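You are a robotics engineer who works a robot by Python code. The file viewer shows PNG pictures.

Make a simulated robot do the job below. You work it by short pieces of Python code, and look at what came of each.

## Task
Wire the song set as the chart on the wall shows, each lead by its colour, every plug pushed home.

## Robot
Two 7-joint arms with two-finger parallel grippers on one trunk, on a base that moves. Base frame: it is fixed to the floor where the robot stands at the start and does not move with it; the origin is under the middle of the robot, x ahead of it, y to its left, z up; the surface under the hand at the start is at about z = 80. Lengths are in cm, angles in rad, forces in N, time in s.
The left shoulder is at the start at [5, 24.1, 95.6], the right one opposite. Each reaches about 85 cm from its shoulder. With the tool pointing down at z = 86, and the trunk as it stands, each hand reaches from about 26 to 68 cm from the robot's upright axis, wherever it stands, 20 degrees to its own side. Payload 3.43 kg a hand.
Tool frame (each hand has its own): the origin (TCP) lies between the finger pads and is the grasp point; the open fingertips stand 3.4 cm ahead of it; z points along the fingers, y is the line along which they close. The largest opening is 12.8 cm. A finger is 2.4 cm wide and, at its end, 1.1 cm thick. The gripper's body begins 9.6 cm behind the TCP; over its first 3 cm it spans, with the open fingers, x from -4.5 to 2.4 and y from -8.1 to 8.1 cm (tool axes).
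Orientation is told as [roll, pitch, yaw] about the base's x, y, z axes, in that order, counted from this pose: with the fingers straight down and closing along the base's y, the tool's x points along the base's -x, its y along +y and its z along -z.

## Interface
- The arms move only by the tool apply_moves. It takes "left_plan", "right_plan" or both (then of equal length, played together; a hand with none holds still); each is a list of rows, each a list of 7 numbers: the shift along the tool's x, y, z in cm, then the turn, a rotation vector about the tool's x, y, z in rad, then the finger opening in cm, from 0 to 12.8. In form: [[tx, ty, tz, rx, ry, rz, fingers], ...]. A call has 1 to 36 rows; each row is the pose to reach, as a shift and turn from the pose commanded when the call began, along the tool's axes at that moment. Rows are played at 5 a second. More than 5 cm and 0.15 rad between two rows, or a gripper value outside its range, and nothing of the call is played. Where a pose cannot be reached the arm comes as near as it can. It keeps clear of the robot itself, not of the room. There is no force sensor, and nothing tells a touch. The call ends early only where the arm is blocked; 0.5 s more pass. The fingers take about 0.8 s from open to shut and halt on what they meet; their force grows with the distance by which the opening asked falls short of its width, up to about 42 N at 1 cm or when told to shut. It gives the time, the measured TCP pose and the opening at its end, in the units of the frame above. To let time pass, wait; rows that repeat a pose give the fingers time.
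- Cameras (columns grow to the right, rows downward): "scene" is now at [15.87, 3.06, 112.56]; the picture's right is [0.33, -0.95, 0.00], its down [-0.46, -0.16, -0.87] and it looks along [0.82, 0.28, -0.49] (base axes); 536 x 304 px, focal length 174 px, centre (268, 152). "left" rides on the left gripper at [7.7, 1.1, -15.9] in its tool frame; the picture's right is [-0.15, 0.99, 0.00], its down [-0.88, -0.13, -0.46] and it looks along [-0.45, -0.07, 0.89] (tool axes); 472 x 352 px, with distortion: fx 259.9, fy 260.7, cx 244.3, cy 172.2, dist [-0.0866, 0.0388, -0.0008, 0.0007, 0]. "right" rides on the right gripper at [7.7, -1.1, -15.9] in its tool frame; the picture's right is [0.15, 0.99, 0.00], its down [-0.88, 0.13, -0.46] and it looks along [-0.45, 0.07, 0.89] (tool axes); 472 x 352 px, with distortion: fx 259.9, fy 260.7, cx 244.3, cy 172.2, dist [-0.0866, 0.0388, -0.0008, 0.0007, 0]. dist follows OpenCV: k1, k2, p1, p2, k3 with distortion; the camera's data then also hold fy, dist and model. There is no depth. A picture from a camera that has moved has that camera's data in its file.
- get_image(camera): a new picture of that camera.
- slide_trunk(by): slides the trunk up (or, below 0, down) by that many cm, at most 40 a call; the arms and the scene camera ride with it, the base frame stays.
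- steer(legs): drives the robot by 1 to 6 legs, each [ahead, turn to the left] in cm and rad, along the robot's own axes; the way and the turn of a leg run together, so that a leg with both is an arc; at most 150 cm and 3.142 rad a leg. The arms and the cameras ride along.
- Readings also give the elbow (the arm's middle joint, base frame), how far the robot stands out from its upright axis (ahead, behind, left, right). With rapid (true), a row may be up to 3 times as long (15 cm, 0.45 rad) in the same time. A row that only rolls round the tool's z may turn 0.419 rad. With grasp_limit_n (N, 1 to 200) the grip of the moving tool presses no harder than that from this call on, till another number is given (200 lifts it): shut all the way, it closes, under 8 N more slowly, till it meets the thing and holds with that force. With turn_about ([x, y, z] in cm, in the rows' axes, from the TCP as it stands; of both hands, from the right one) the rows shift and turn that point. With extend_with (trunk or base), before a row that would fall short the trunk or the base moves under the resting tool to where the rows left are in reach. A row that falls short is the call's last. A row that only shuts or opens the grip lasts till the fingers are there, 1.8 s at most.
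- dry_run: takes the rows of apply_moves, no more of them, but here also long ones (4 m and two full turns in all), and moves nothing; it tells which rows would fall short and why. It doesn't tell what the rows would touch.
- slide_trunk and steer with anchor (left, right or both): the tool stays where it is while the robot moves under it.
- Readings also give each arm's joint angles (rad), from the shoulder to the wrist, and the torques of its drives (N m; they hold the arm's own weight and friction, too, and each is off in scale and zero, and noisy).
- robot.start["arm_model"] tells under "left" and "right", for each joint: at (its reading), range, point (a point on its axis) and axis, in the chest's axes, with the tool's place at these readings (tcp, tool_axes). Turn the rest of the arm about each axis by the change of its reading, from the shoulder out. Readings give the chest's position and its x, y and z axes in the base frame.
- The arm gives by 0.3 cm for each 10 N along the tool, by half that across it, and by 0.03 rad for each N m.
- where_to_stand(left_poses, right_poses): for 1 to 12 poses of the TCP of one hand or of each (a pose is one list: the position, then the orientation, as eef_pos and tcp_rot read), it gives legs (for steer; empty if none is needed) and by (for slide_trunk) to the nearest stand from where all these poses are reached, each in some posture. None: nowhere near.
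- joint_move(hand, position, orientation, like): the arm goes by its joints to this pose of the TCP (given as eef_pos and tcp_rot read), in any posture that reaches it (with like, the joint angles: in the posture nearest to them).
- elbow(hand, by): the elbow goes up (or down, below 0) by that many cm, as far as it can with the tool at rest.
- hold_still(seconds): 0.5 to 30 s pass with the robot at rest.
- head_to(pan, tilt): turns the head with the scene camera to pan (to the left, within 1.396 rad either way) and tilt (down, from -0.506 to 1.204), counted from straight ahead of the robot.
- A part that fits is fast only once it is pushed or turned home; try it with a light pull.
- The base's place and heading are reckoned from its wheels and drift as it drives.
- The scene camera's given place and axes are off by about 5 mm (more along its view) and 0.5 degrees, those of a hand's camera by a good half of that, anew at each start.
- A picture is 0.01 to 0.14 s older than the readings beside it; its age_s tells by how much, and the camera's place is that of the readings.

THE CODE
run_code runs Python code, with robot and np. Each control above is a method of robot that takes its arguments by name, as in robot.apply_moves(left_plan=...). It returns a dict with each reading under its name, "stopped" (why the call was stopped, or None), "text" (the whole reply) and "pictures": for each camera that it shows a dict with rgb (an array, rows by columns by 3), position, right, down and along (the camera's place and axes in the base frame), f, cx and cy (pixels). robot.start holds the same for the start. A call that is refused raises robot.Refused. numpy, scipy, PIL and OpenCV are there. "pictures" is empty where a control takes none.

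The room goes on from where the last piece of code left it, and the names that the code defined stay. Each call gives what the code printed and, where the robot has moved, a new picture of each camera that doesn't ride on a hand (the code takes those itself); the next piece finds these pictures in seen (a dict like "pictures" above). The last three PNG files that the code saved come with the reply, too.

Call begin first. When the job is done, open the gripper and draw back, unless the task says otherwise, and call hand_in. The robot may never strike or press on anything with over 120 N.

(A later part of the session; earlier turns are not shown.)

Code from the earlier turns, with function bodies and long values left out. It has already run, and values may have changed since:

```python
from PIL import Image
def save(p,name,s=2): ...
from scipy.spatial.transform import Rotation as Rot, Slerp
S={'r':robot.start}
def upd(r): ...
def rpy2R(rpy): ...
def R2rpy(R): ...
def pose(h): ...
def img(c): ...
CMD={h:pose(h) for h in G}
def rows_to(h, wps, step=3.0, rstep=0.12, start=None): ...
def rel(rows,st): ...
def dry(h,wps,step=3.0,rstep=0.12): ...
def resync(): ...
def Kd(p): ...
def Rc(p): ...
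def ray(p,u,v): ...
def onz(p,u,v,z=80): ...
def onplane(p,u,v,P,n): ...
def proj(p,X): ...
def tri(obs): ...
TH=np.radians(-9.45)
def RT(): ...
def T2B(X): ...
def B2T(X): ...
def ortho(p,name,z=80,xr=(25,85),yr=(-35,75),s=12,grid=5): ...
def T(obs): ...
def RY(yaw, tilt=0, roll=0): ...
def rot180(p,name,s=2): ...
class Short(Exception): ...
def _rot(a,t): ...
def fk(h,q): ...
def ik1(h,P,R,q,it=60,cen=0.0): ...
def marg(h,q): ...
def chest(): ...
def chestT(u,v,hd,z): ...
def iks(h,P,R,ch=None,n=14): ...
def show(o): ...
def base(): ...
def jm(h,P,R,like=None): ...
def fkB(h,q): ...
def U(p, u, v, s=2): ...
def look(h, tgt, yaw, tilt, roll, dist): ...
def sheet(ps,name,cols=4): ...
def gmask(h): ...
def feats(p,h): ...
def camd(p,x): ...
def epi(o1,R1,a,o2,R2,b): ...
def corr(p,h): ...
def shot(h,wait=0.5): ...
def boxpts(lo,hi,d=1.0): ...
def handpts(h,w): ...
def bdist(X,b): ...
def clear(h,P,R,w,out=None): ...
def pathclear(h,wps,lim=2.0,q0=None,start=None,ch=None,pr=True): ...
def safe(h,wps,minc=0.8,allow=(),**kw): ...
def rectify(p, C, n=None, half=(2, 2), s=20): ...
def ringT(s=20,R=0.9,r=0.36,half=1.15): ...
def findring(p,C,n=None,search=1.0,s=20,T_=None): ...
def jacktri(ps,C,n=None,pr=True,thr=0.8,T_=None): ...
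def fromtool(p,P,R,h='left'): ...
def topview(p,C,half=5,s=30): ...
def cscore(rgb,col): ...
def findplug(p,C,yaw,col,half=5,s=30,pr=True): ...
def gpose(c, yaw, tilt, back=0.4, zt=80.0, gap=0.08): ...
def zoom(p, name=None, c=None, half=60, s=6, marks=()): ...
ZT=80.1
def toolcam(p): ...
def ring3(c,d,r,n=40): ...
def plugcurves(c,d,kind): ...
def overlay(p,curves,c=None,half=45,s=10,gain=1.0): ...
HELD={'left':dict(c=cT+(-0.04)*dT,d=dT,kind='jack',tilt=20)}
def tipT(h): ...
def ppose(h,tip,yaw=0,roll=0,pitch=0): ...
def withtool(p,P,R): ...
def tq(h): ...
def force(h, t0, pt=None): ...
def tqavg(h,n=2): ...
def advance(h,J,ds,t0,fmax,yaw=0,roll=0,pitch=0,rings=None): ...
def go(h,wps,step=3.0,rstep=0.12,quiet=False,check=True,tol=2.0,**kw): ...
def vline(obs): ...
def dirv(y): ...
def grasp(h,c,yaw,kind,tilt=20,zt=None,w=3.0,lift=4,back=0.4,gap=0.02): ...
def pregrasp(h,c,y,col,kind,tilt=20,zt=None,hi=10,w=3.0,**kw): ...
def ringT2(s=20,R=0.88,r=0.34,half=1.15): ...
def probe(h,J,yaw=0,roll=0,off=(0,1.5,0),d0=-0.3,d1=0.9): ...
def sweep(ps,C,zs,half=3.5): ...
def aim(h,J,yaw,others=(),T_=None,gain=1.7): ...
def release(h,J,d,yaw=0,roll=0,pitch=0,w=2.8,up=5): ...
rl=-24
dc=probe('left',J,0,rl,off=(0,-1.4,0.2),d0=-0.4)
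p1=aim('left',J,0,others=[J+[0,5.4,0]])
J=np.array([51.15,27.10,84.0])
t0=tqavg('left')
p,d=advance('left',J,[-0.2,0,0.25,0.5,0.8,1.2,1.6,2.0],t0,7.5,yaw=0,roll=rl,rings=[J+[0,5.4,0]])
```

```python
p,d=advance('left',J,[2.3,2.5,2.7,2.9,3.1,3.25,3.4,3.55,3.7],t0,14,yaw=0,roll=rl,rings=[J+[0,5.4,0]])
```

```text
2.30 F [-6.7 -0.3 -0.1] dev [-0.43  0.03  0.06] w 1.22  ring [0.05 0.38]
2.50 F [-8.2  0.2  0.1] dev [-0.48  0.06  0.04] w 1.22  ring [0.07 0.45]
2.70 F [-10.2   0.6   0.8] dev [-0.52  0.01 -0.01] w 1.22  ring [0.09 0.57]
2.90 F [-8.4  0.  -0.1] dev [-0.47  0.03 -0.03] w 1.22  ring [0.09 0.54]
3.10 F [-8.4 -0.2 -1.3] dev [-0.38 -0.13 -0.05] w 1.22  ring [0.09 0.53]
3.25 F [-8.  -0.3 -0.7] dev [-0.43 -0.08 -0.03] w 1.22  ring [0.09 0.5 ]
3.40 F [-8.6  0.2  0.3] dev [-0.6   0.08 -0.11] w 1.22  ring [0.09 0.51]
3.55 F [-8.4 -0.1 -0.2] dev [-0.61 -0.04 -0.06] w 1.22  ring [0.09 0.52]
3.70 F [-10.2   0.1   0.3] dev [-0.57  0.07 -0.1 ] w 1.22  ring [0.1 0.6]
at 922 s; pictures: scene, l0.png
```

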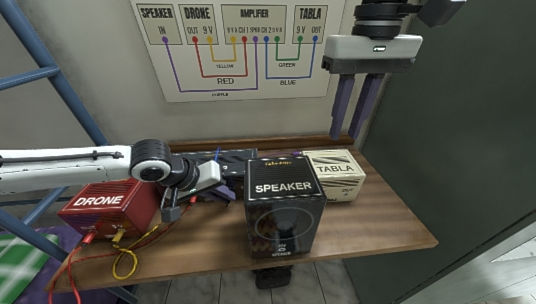

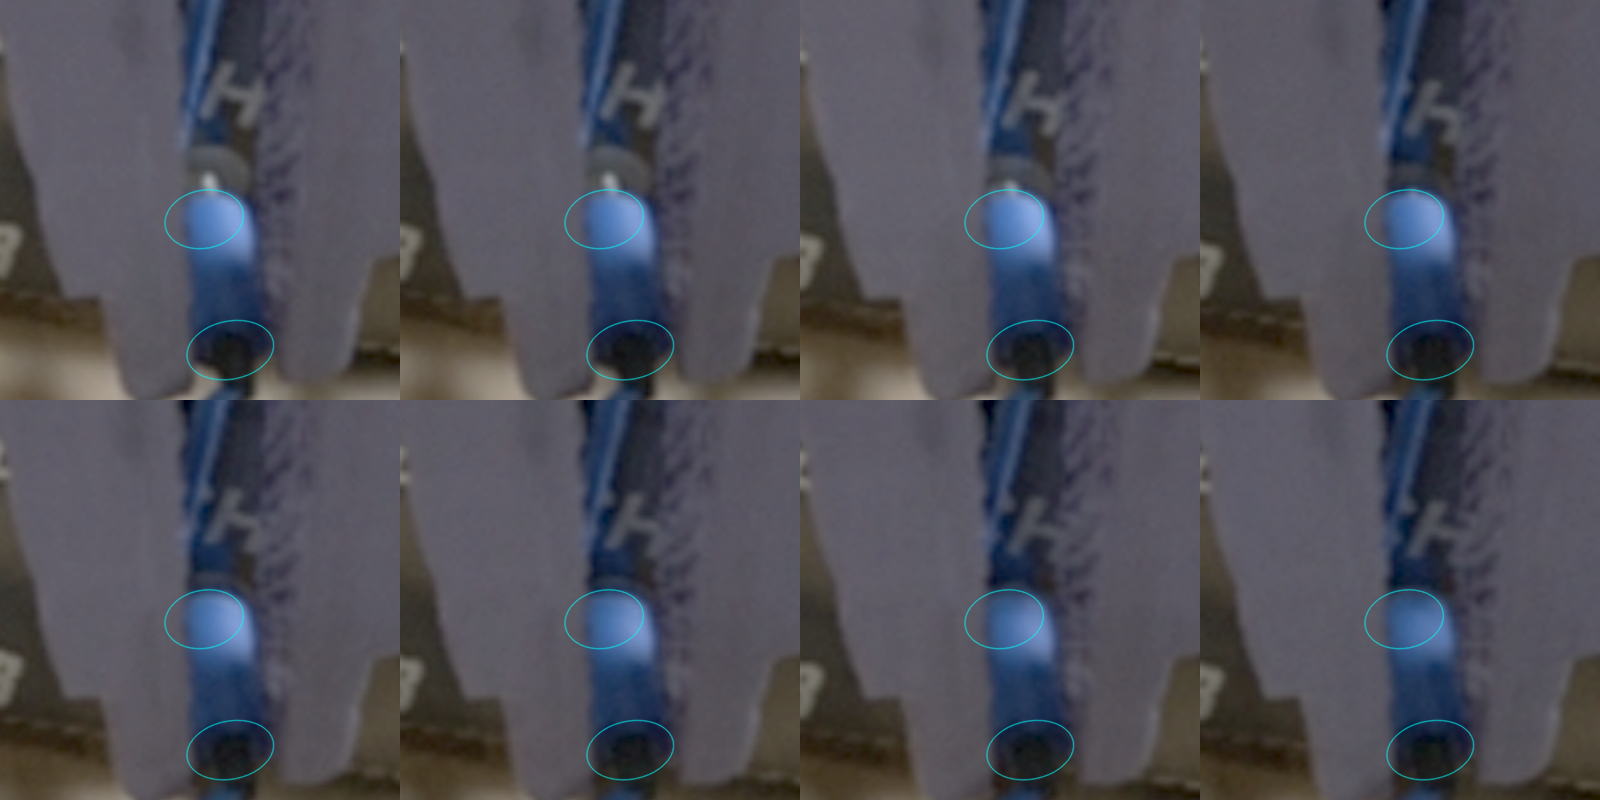

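```python
p,d=advance('left',J,[3.82,3.94,4.06,4.18],t0,15,yaw=0,roll=rl,rings=[J+[0,5.4,0]])
```

```text
3.82 F [-12.9   0.8   0.9] dev [-0.68  0.07 -0.1 ] w 1.22  ring [0.12 0.7 ]
3.94 F [-14.5  -0.    1. ] dev [-0.78  0.08 -0.1 ] w 1.22  ring [0.13 0.79]
4.06 F [-15.3  -0.1   0.1] dev [-0.89  0.08 -0.09] w 1.22  ring [0.15 0.88]
at 924 s; pictures: scene, l0.png
```

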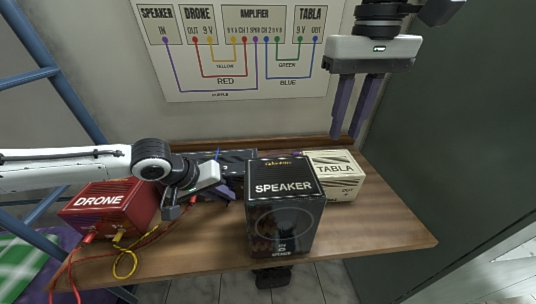

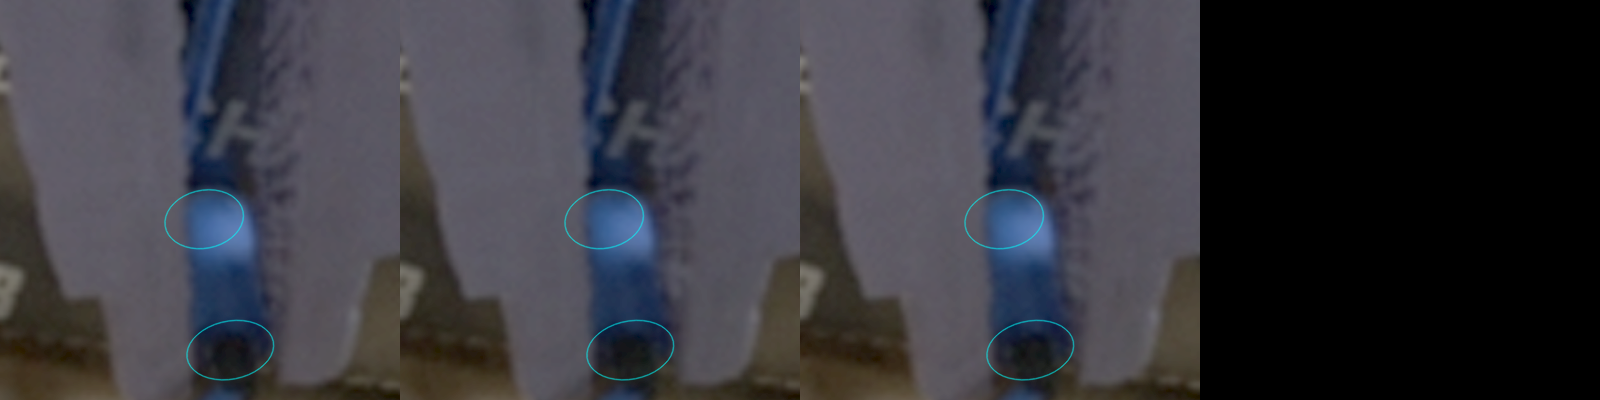

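```python
q=release('left',J,d,0,rl,up=5); rot180(q,'l1.png')
P,R=CMD['left']; safe('left',[(P+RT()@np.array([-3,2,4.]),R,2.8)]); q=shot('left'); rot180(q,'l2.png')
AMP2={'CH2':J.copy(),'SPKR':J+[0,5.4,0]}
```

```text
3.94 [-13.8  -0.5  -0.4]; 3.82 [-12.    0.2  -0.8]; 3.70 [-10.7  -0.   -0.8]; 3.58 [-8.3 -0.7 -1.9]; 3.46 [-5.1 -1.2 -2.1]; 3.34 [-2.9 -2.  -3. ]; left at T [46.71 30.26 91.1 ] w 2.79 err [-0.03  0.05  0.11] 0.006 q [ 1.82  0.85 -1.9   2.03  1.46 -0.87  1.3 ] elb [ 25.  65. 117.] t 933.3
left at T [43.63 32.21 95.05] w 2.79 err [-0.1   0.    0.06] 0.006 q [ 1.91  0.96 -1.84  2.15  1.55 -0.96  1.29] elb [ 22.  68. 118.] t 934.6
at 935 s; pictures: scene, l1.png, l2.png
```

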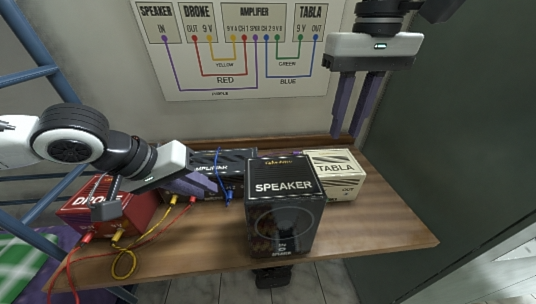

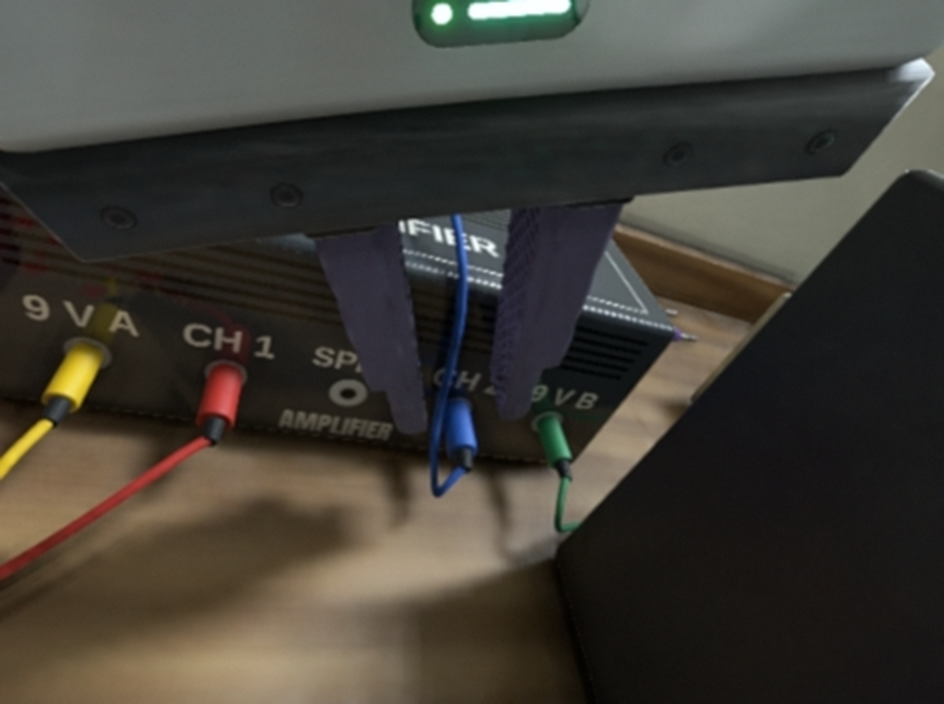

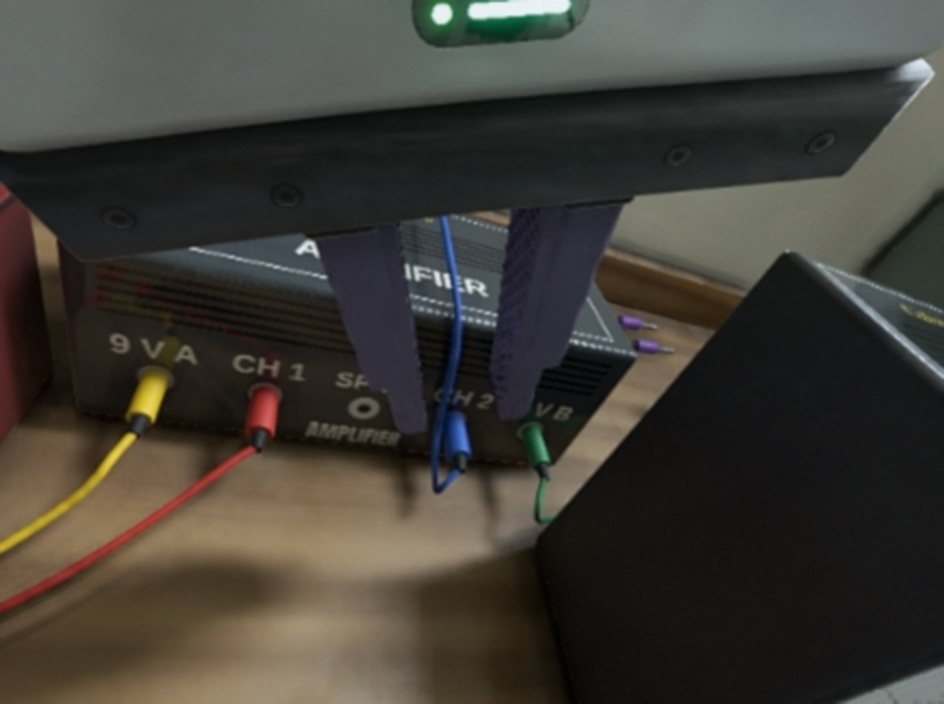

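```python
safe('left',[(T2B([46,36,104]),RY(10,10,-10),2.0),(T2B([52,45,104]),RY(45,0,0),2.0)])
r=upd(robot.steer(legs=[[11.5,0]])); print(r['stopped'],base()); resync()
safe('left',[(T2B([68,50,100]),RY(85,0,0),5.0)])
q=shot('left'); rot180(q,'l1.png'); ortho(q,'l2.png',z=80.4,xr=(58,80),yr=(30,68),s=36)
```

```text
left at T [ 51.93  45.18 104.02] w 2.0 err [-0.07  0.18  0.02] 0.007 q [ 2.07  0.64 -1.9   1.28  1.96 -1.68  1.38] elb [ 26.  60. 124.] t 937.5
None [ 9.7 19.3  0.1]
left at T [ 67.94  49.99 100.  ] w 5.0 err [-0.06 -0.01  0.  ] 0.005 q [ 1.99  0.62 -1.98  1.07  1.94 -1.6   1.88] elb [ 40.  60. 122.] t 940.7
at 941 s; pictures: scene, l1.png, l2.png
```

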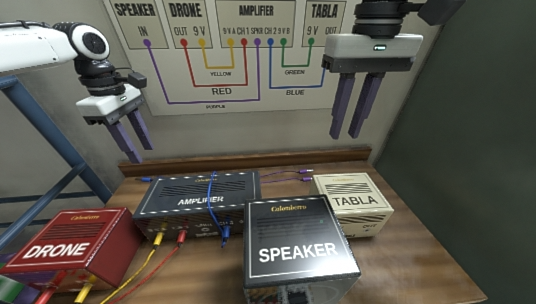

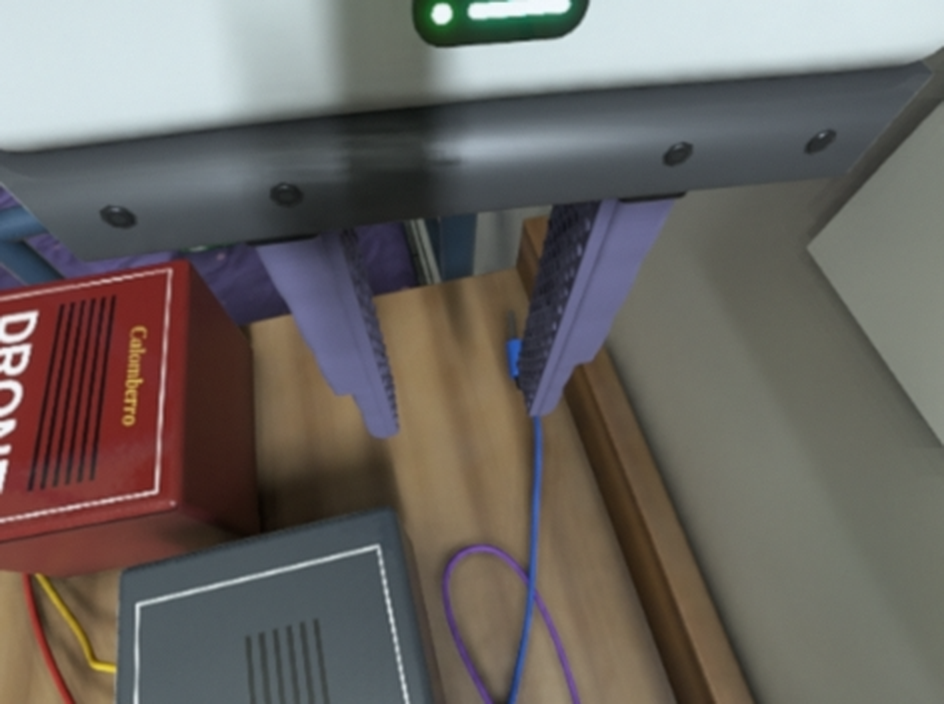

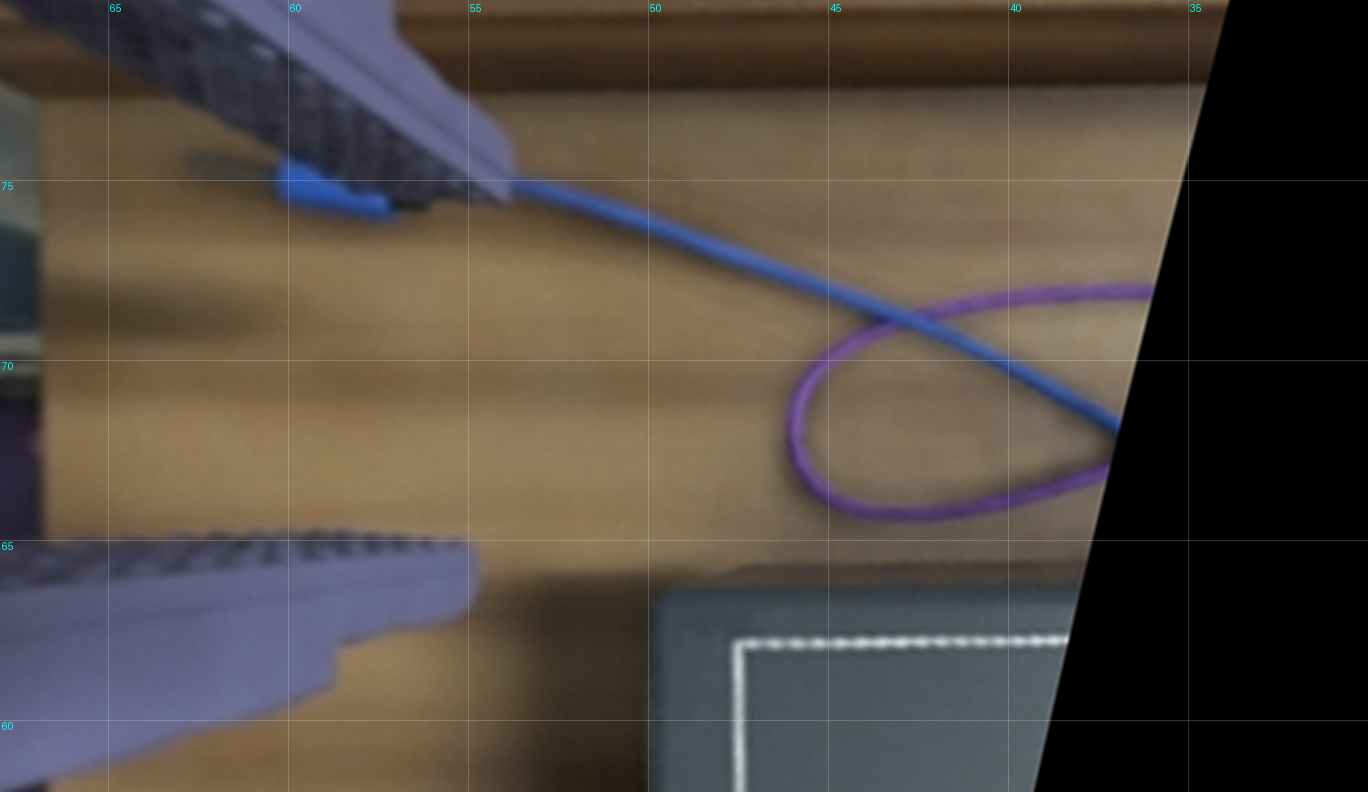

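```python
safe('left',[(T2B([69,44,99]),RY(85,0,0),8.0)]); qa=shot('left')
safe('left',[(T2B([65,44,99]),RY(60,0,0),8.0)]); qb=shot('left')
A=ortho(qa,None,z=80.3,xr=(62,80),yr=(28,66),s=30); B=ortho(qb,None,z=80.3,xr=(62,80),yr=(28,66),s=30)
Image.fromarray(np.vstack([np.array(A),np.array(B)])).save('l2.png'); rot180(qa,'l1.png'); rot180(qb,'l0.png')
print(B2T(qa['position']),B2T(qb['position']))
```

```text
left at T [68.98 43.99 99.22] w 8.01 err [-0.02 -0.01  0.22] 0.005 q [ 1.94  0.49 -1.94  1.04  1.94 -1.58  1.98] elb [ 42.  57. 122.] t 942.3
left at T [65.08 44.09 99.15] w 8.01 err [0.08 0.09 0.15] 0.006 q [ 1.99  0.62 -1.92  1.3   1.92 -1.57  1.67] elb [ 40.  60. 122.] t 944.0
[ 66.99936671  36.29842352 114.97761369] [ 59.91923639  37.73620263 114.93716042]
at 944 s; pictures: scene, l2.png, l1.png, l0.png
```

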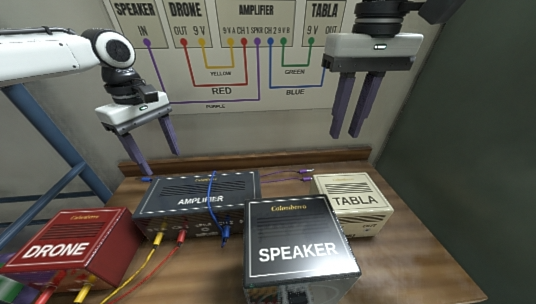

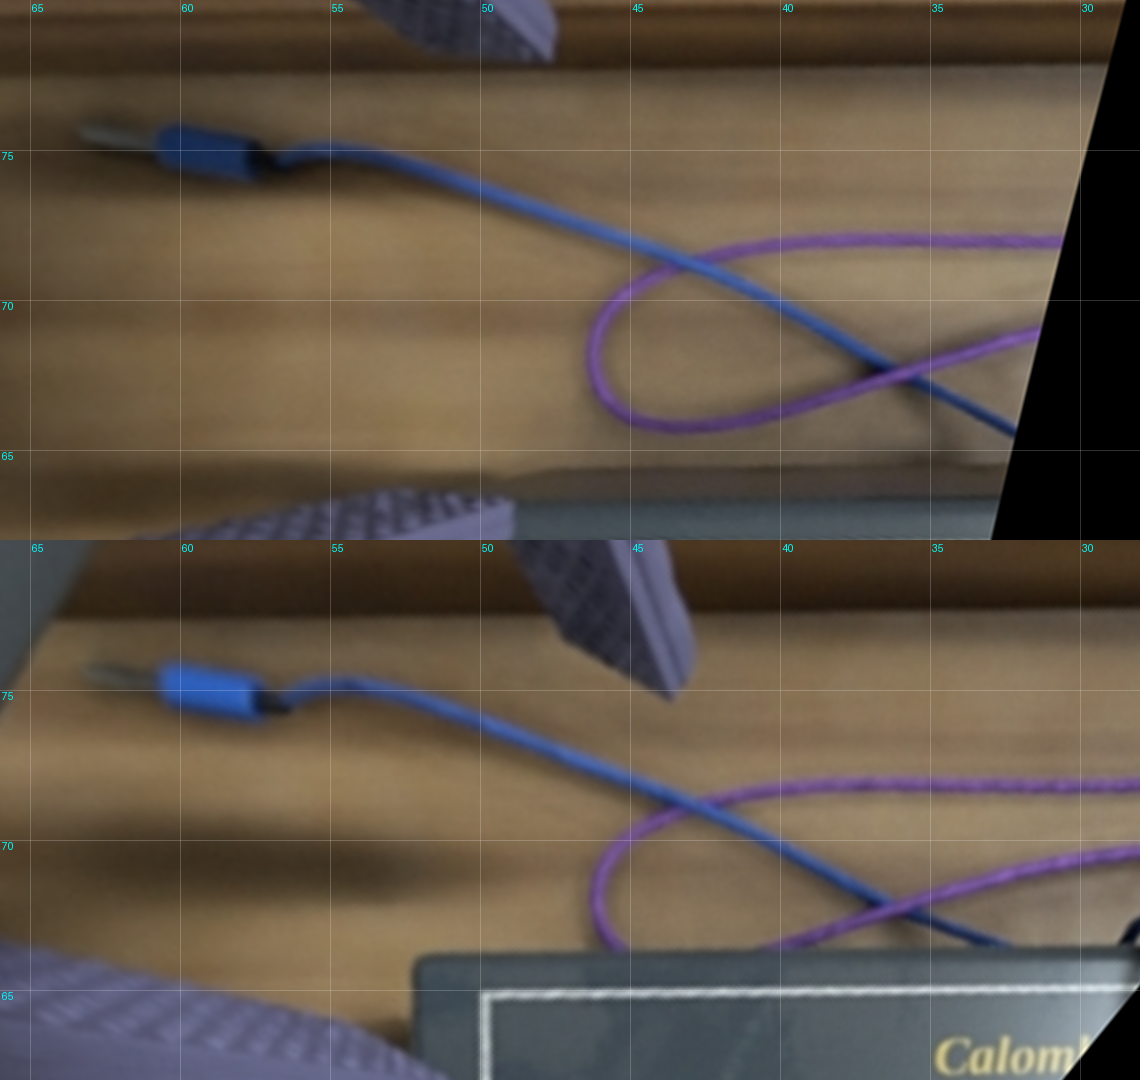

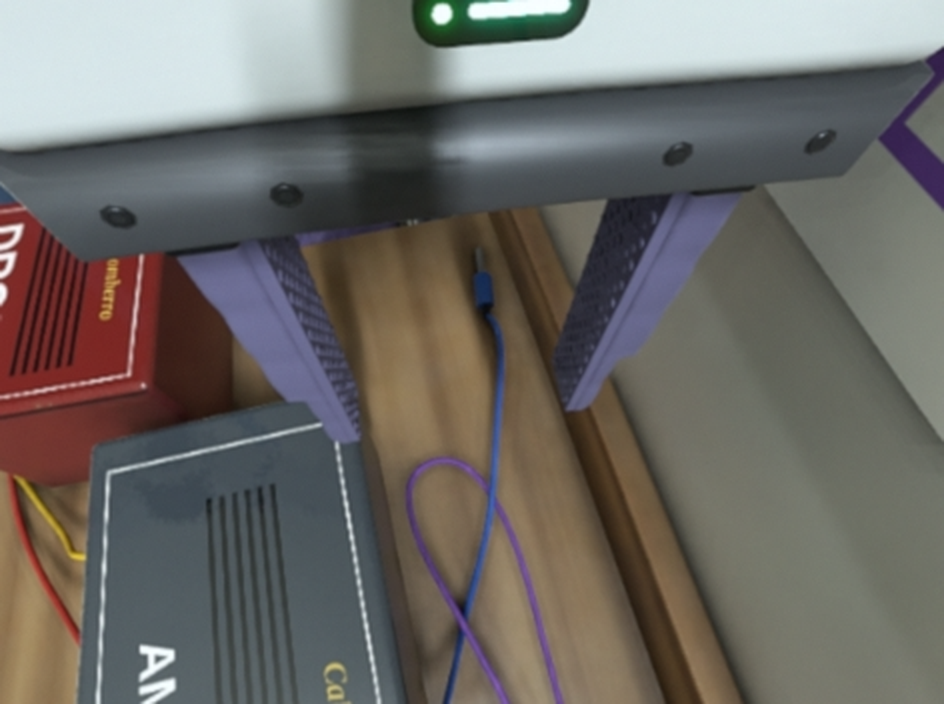

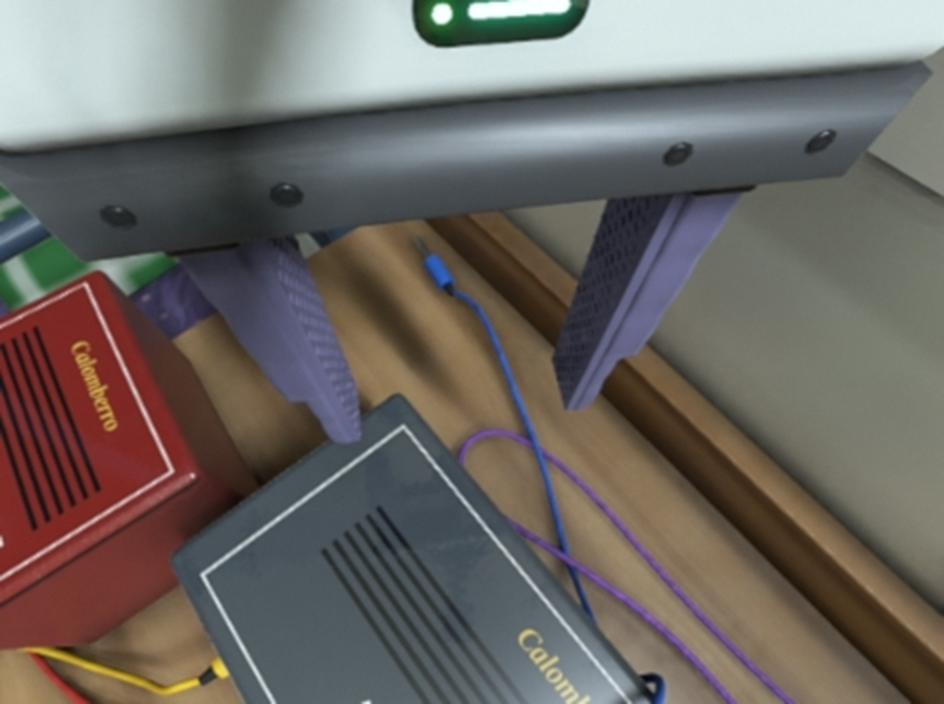

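```python
def rpy_of(R):
    R0=np.diag([-1,1,-1.]); return Rot.from_matrix(R@R0.T).as_euler('xyz')
print(rpy_of(pose('left')[1]), S['r']['left_tcp_rot'])
P,R=gpose(np.array([69.8,0.2,80.8]),-87,20,zt=ZT)
print(robot.where_to_stand(left_poses=[list(P)+list(rpy_of(R)),list(P+[0,0,15])+list(rpy_of(R))])['text'])
print({k:v for k,v in S['r'].items() if k not in ('text','pictures')})
```

```text
[-0.001 -0.003  0.886] [-0.001, -0.003, 0.886]
legs: [[0.0, -1.25], [23.72, 0.0], [0.0, 1.25]]
by: 0.0
{'stopped': None, 'clock': 944.5, 'left_eef_pos': [71.44, 32.81, 99.11], 'left_tcp_rot': [-0.001, -0.003, 0.886], 'left_gripper_width': 8.01, 'left_joint angles': [1.986, 0.616, -1.92, 1.293, 1.916, -1.571, 1.669], 'left_joint torques': [14.72, -2.19, 5.55, -2.66, 0.03, 0.04, 0.04], 'left_elbow': [48.94, 52.63, 122.05], 'right_eef_pos': [55.13, -9.02, 111.02], 'right_tcp_rot': [0.0, 0.0, -0.161], 'right_gripper_width': 2.98, 'right_joint angles': [2.295, 0.609, -1.894, 1.518, 2.143, -1.721, 0.85], 'right_joint torques': [12.75, -2.71, 4.96, -2.42, 0.08, 0.02, -0.1], 'right_elbow': [31.63, -26.58, 128.95], 'trunk travel left (down, up)': [-29.1, 11.0], 'robot x, y, heading': [12.83, 17.45, -0.164], 'stands out': [61.8, 28.0, 47.6, 47.4], 'chest position': [13.01, 17.41, 111.97], 'chest axes': [[0.9863, -0.1649, 0.0], [0.1649, 0.9863, 0.0], [0.0, 0.0, 1.0]], 'head pan, tilt': [-0.099, 0.651]}
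at 944 s; pictures: scene
```

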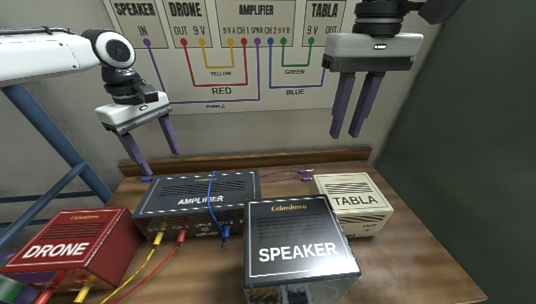

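```python
def Rz_(a): c,s=np.cos(a),np.sin(a); return np.array([[c,-s,0],[s,c,0],[0,0,1]])
def virt(P,R,b):
    x,y,hd=S['r']['robot x, y, heading']; B=T2B([b[0],b[1],0]); Q=Rz_(hd-(np.radians(b[2])+TH))
    return Q@(P-B)+[x,y,0],Q@R
def vdry(h,wps,b,n=200):
    w=[virt(P,R,b)+(3.0,) for P,R in wps]; rows=rows_to(h,w,3.0,0.12)
    if len(rows)>36:
        idx=np.linspace(0,len(rows)-1,36).round().astype(int); rows=[rows[i] for i in idx]
    print(b,len(rows),robot.dry_run(**{h+'_plan':rel(rows,CMD[h])})['text'][:n])
P,R=gpose(np.array([69.8,0.2,80.8]),-87,20,zt=ZT)
for b in [(9.5,19.5,-20),(9.5,19.5,-30),(9.5,15,-25),(9.5,12,-25),(9.5,12,-15),(9.5,8,-15),(9.5,5,-10)]:
    vdry('left',[(T2B([62,15,100]),RY(-40,10)),(P+[0,0,10],R),(P,R)],b,260)
HELD['right']=dict(HELD['left'])
for b in [(-2,19.5,0),(-2,19.5,15),(-2,19.5,25),(2,19.5,25),(5,19.5,30),(0,25,15)]:
    vdry('right',[(T2B([52,25,108]),RY(0,20)),ppose('right',[48,32.5,95],0,0),ppose('right',[48,32.5,84],0,0),ppose('right',[55,32.5,84],0,0)],b,260)
```

```text
(9.5, 19.5, -20) 23 every row is in reach
(9.5, 19.5, -30) 22 every row is in reach
(9.5, 15, -25) 22 every row is in reach
(9.5, 12, -25) 22 every row is in reach
(9.5, 12, -15) 24 every row is in reach
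(9.5, 8, -15) 24 every row is in reach
(9.5, 5, -10) 25 every row is in reach
(-2, 19.5, 0) 22 every row is in reach
(-2, 19.5, 15) 18 every row is in reach
(-2, 19.5, 25) 18 every row is in reach
(2, 19.5, 25) 18 every row is in reach
(5, 19.5, 30) 19 every row is in reach
(0, 25, 15) 17 every row is in reach
at 944 s; pictures: scene
```

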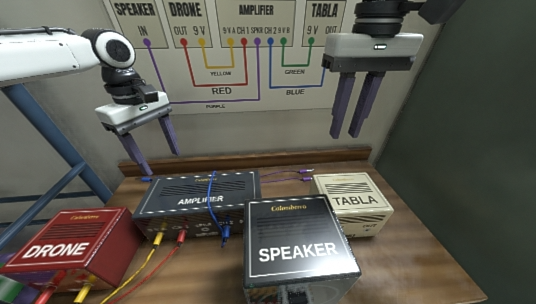

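```python
HELD.pop('right',None)
safe('left',[(T2B([58,42,106]),RY(0,0),3.0)])
safe('right',[(T2B([57,7,111]),RY(0,0),3.0)])
r=upd(robot.steer(legs=[[0,np.radians(-22)]])); print(r['stopped'],base(),r['stands out'],np.round(B2T(r['right_elbow']))); resync()
safe('right',[(T2B([48,-16,111]),RY(-20,0),3.0)])
safe('left',[(T2B([66,14,103]),RY(-60,10),3.0),(T2B([68.5,6,98]),RY(-87,15),5.0)])
q=shot('left'); rot180(q,'l1.png'); ortho(q,'l2.png',z=80.6,xr=(60,80),yr=(-10,25),s=36)
```

```text
left at T [ 58.03  42.19 106.02] w 3.04 err [0.03 0.19 0.02] 0.002 q [ 2.09  0.72 -1.76  1.54  1.96 -1.74  0.82] elb [ 36.  62. 124.] t 946.8
right at T [ 56.95   7.08 111.05] w 2.98 err [-0.05  0.08  0.05] 0.005 q [ 2.26  0.42 -1.87  1.4   2.18 -1.69  0.92] elb [ 38. -16. 130.] t 947.9
None [  9.7  18.7 -21.7] [52.8, 28.0, 49.9, 42.0] [ 23. -24. 130.]
right at T [ 47.9  -15.97 110.92] w 2.98 err [-0.1   0.03 -0.08] 0.003 q [ 2.24  0.56 -1.87  1.41  2.11 -1.74  0.78] elb [ 20. -27. 128.] t 950.7
left at T [68.66  5.84 97.88] w 5.04 err [ 0.16 -0.16 -0.12] 0.003 q [ 1.77  0.39 -1.63  1.15  1.83 -1.42 -0.38] elb [ 54.  39. 118.] t 953.3
at 954 s; pictures: scene, l1.png, l2.png
```

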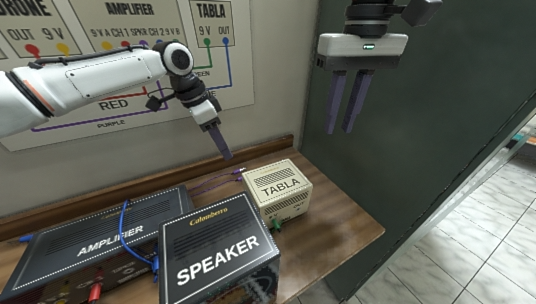

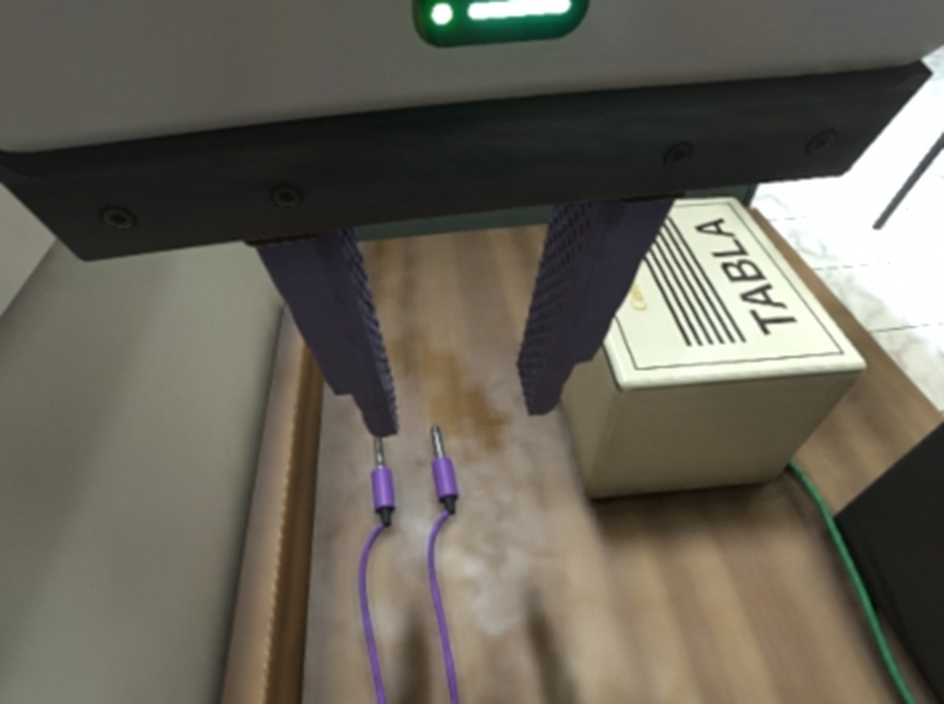

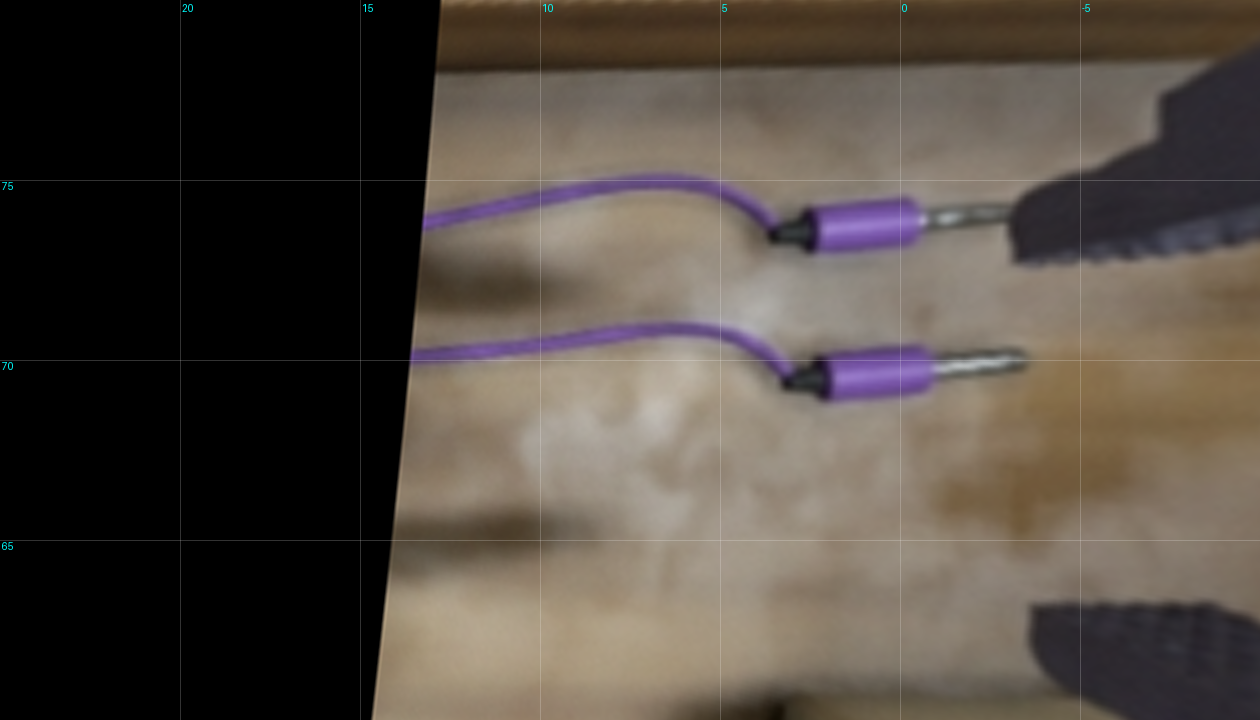

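```python
c2,y2=pregrasp('left',[69.65,0.7],-85.5,'purple','jack',tilt=20,hi=8)
print(c2,y2)
```

```text
near {'finger-table': 0.0} joint margin 0.63 q [ 1.51  0.32 -1.69  1.07  1.73 -1.1  -0.41]
left at T [69.75  2.14 86.19] w 3.03 err [ 0.21 -0.04 -0.06] 0.005 q [ 1.57  0.32 -1.7   1.08  1.77 -1.13 -0.4 ] elb [ 55.  37. 112.] t 955.4
purple centre [69.51  0.84] yaw -84.6 L 3.27 W 1.39
[69.47145239  1.20293668 80.775     ] -84.61265271509492
at 956 s; pictures: scene, l2.png, l1.png
```

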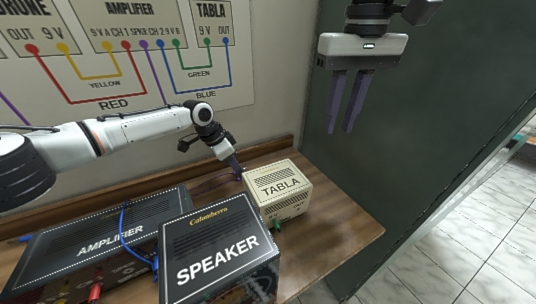

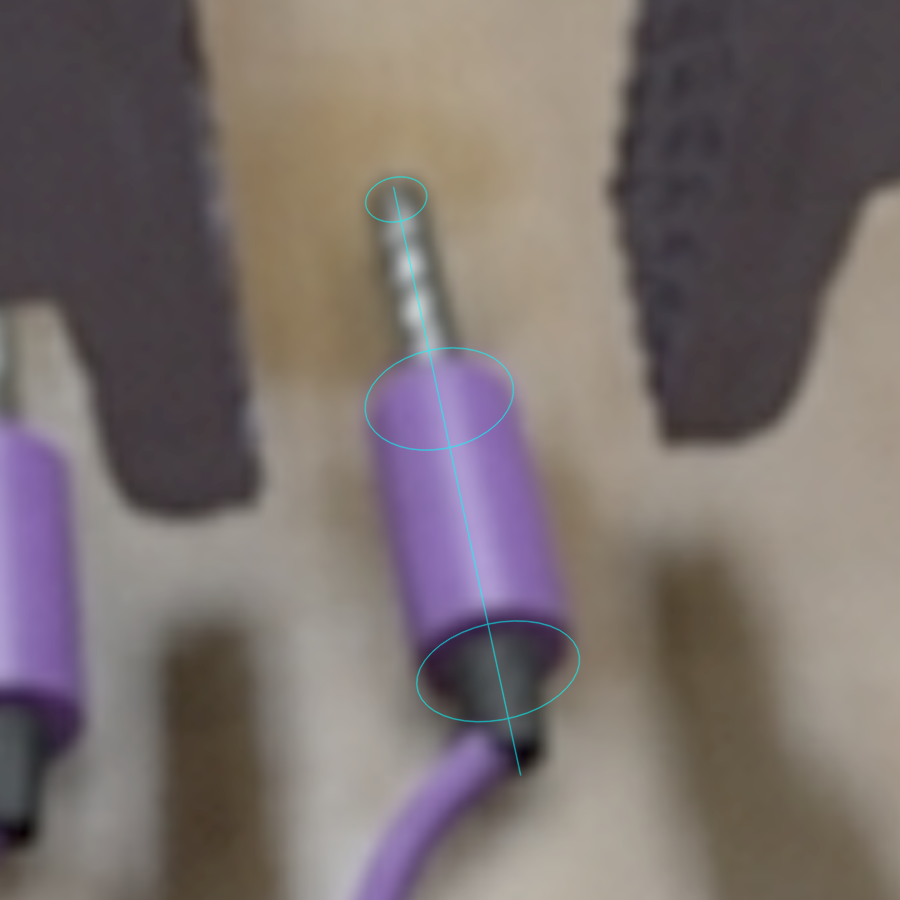

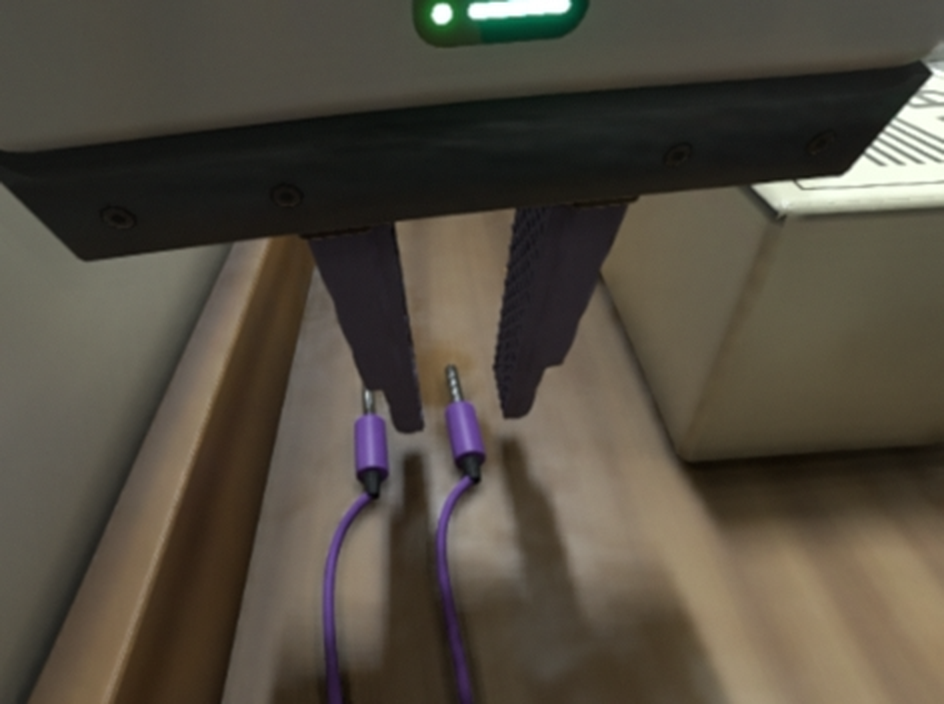

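```python
pre,p=grasp('left',c2,y2,'jack',tilt=20,lift=4)
rot180(p,'l1.png')
```

```text
touch [(0.25, -0.3), (0.15, 0.3), (0.05, 0.4), (-0.05, -0.8), (-0.15, 0.4), (-0.25, 2.8)] table at 79.96
left at T [69.38  2.68 87.65] w 1.19 err [0.05 0.01 0.06] 0.004 q [ 1.59  0.36 -1.68  1.13  1.75 -1.16 -0.36] elb [ 55.  37. 112.] t 968.9
at 969 s; pictures: scene, l0.png, l1.png
```

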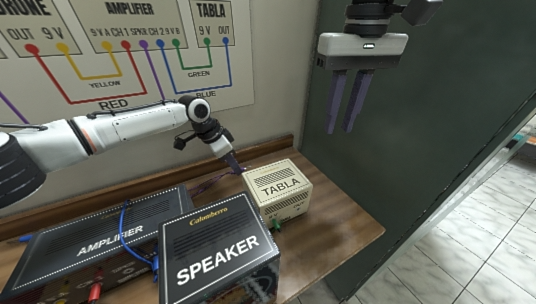

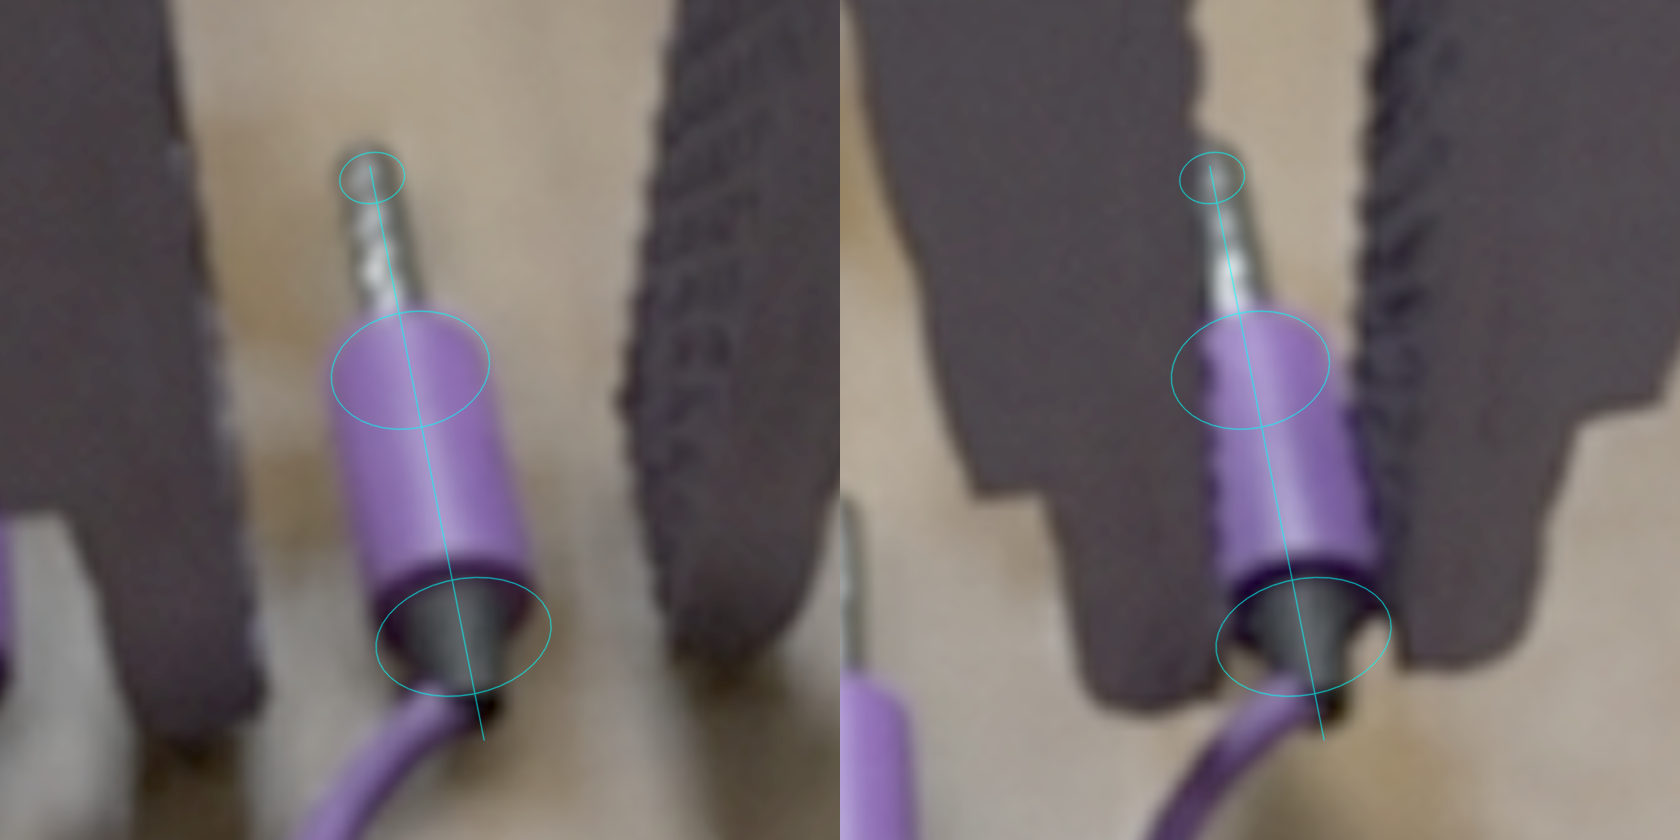

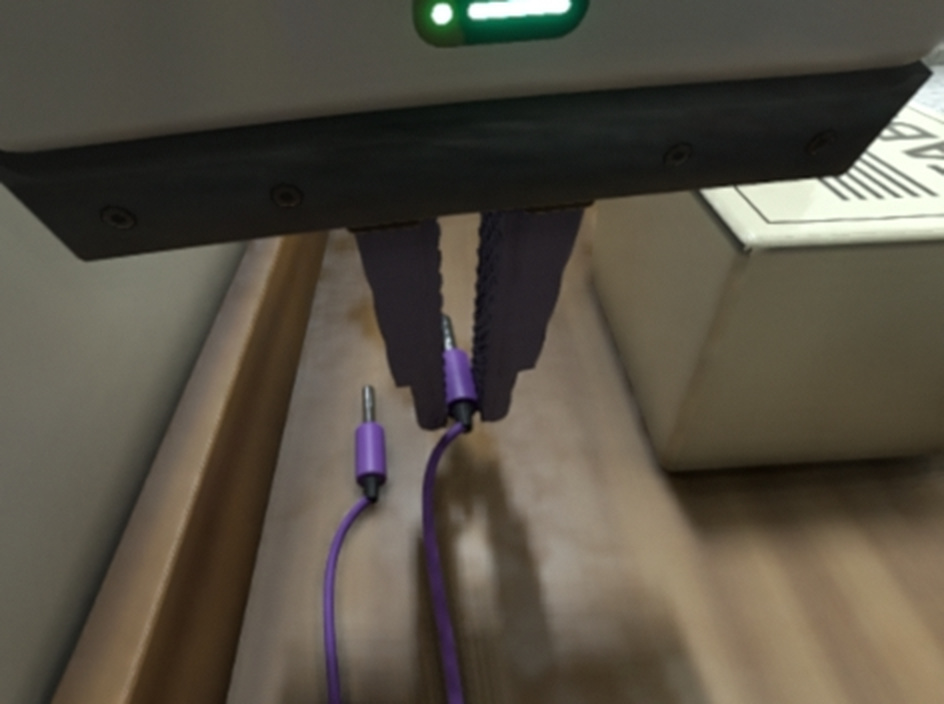

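```python
HELD['left']['c']=HELD['left']['c']+0.15*HELD['left']['d']
safe('left',[(T2B([68,10,98]),RY(-80,20),0.0),(T2B([66,24,106]),RY(-45,20),0.0)],step=2.0)
safe('right',[(T2B([50,-9,111]),RY(-20,0),3.0)])
r=upd(robot.steer(legs=[[0,np.radians(21.7)]],anchor='left')); print(r['stopped'],base(),np.round(B2T(r['right_elbow'])),B2T(pose('right')[0])); resync()
q=shot('left'); rot180(q,'l2.png')
safe('left',[(T2B([67,39,106]),RY(-20,20),0.0)],step=2.0)
q=shot('left'); rot180(q,'l1.png')
p=img('scene'); Image.fromarray(p['rgb']).resize((1608,912),Image.LANCZOS).save('s0.png')
```

```text
left at T [ 66.1   24.13 106.  ] w 1.19 err [0.1  0.13 0.  ] 0.003 q [ 2.06  0.98 -1.68  1.78  1.76 -1.48  0.42] elb [ 49.  57. 121.] t 973.1
right at T [ 50.05  -9.02 110.98] w 2.98 err [ 0.05 -0.02 -0.02] 0.005 q [ 2.24  0.39 -1.86  1.37  2.17 -1.69  0.9 ] elb [ 24. -23. 130.] t 974.2
None [ 9.8 19.2 -0.2] [ 38. -15. 130.] [ 57.43114769   7.66343757 110.94      ]
left at T [ 67.09  39.16 105.88] w 1.19 err [ 0.09  0.16 -0.12] 0.003 q [ 1.98  0.71 -1.66  1.51  1.72 -1.45  0.46] elb [ 38.  62. 122.] t 980.7
at 981 s; pictures: scene, l2.png, l1.png, s0.png
```

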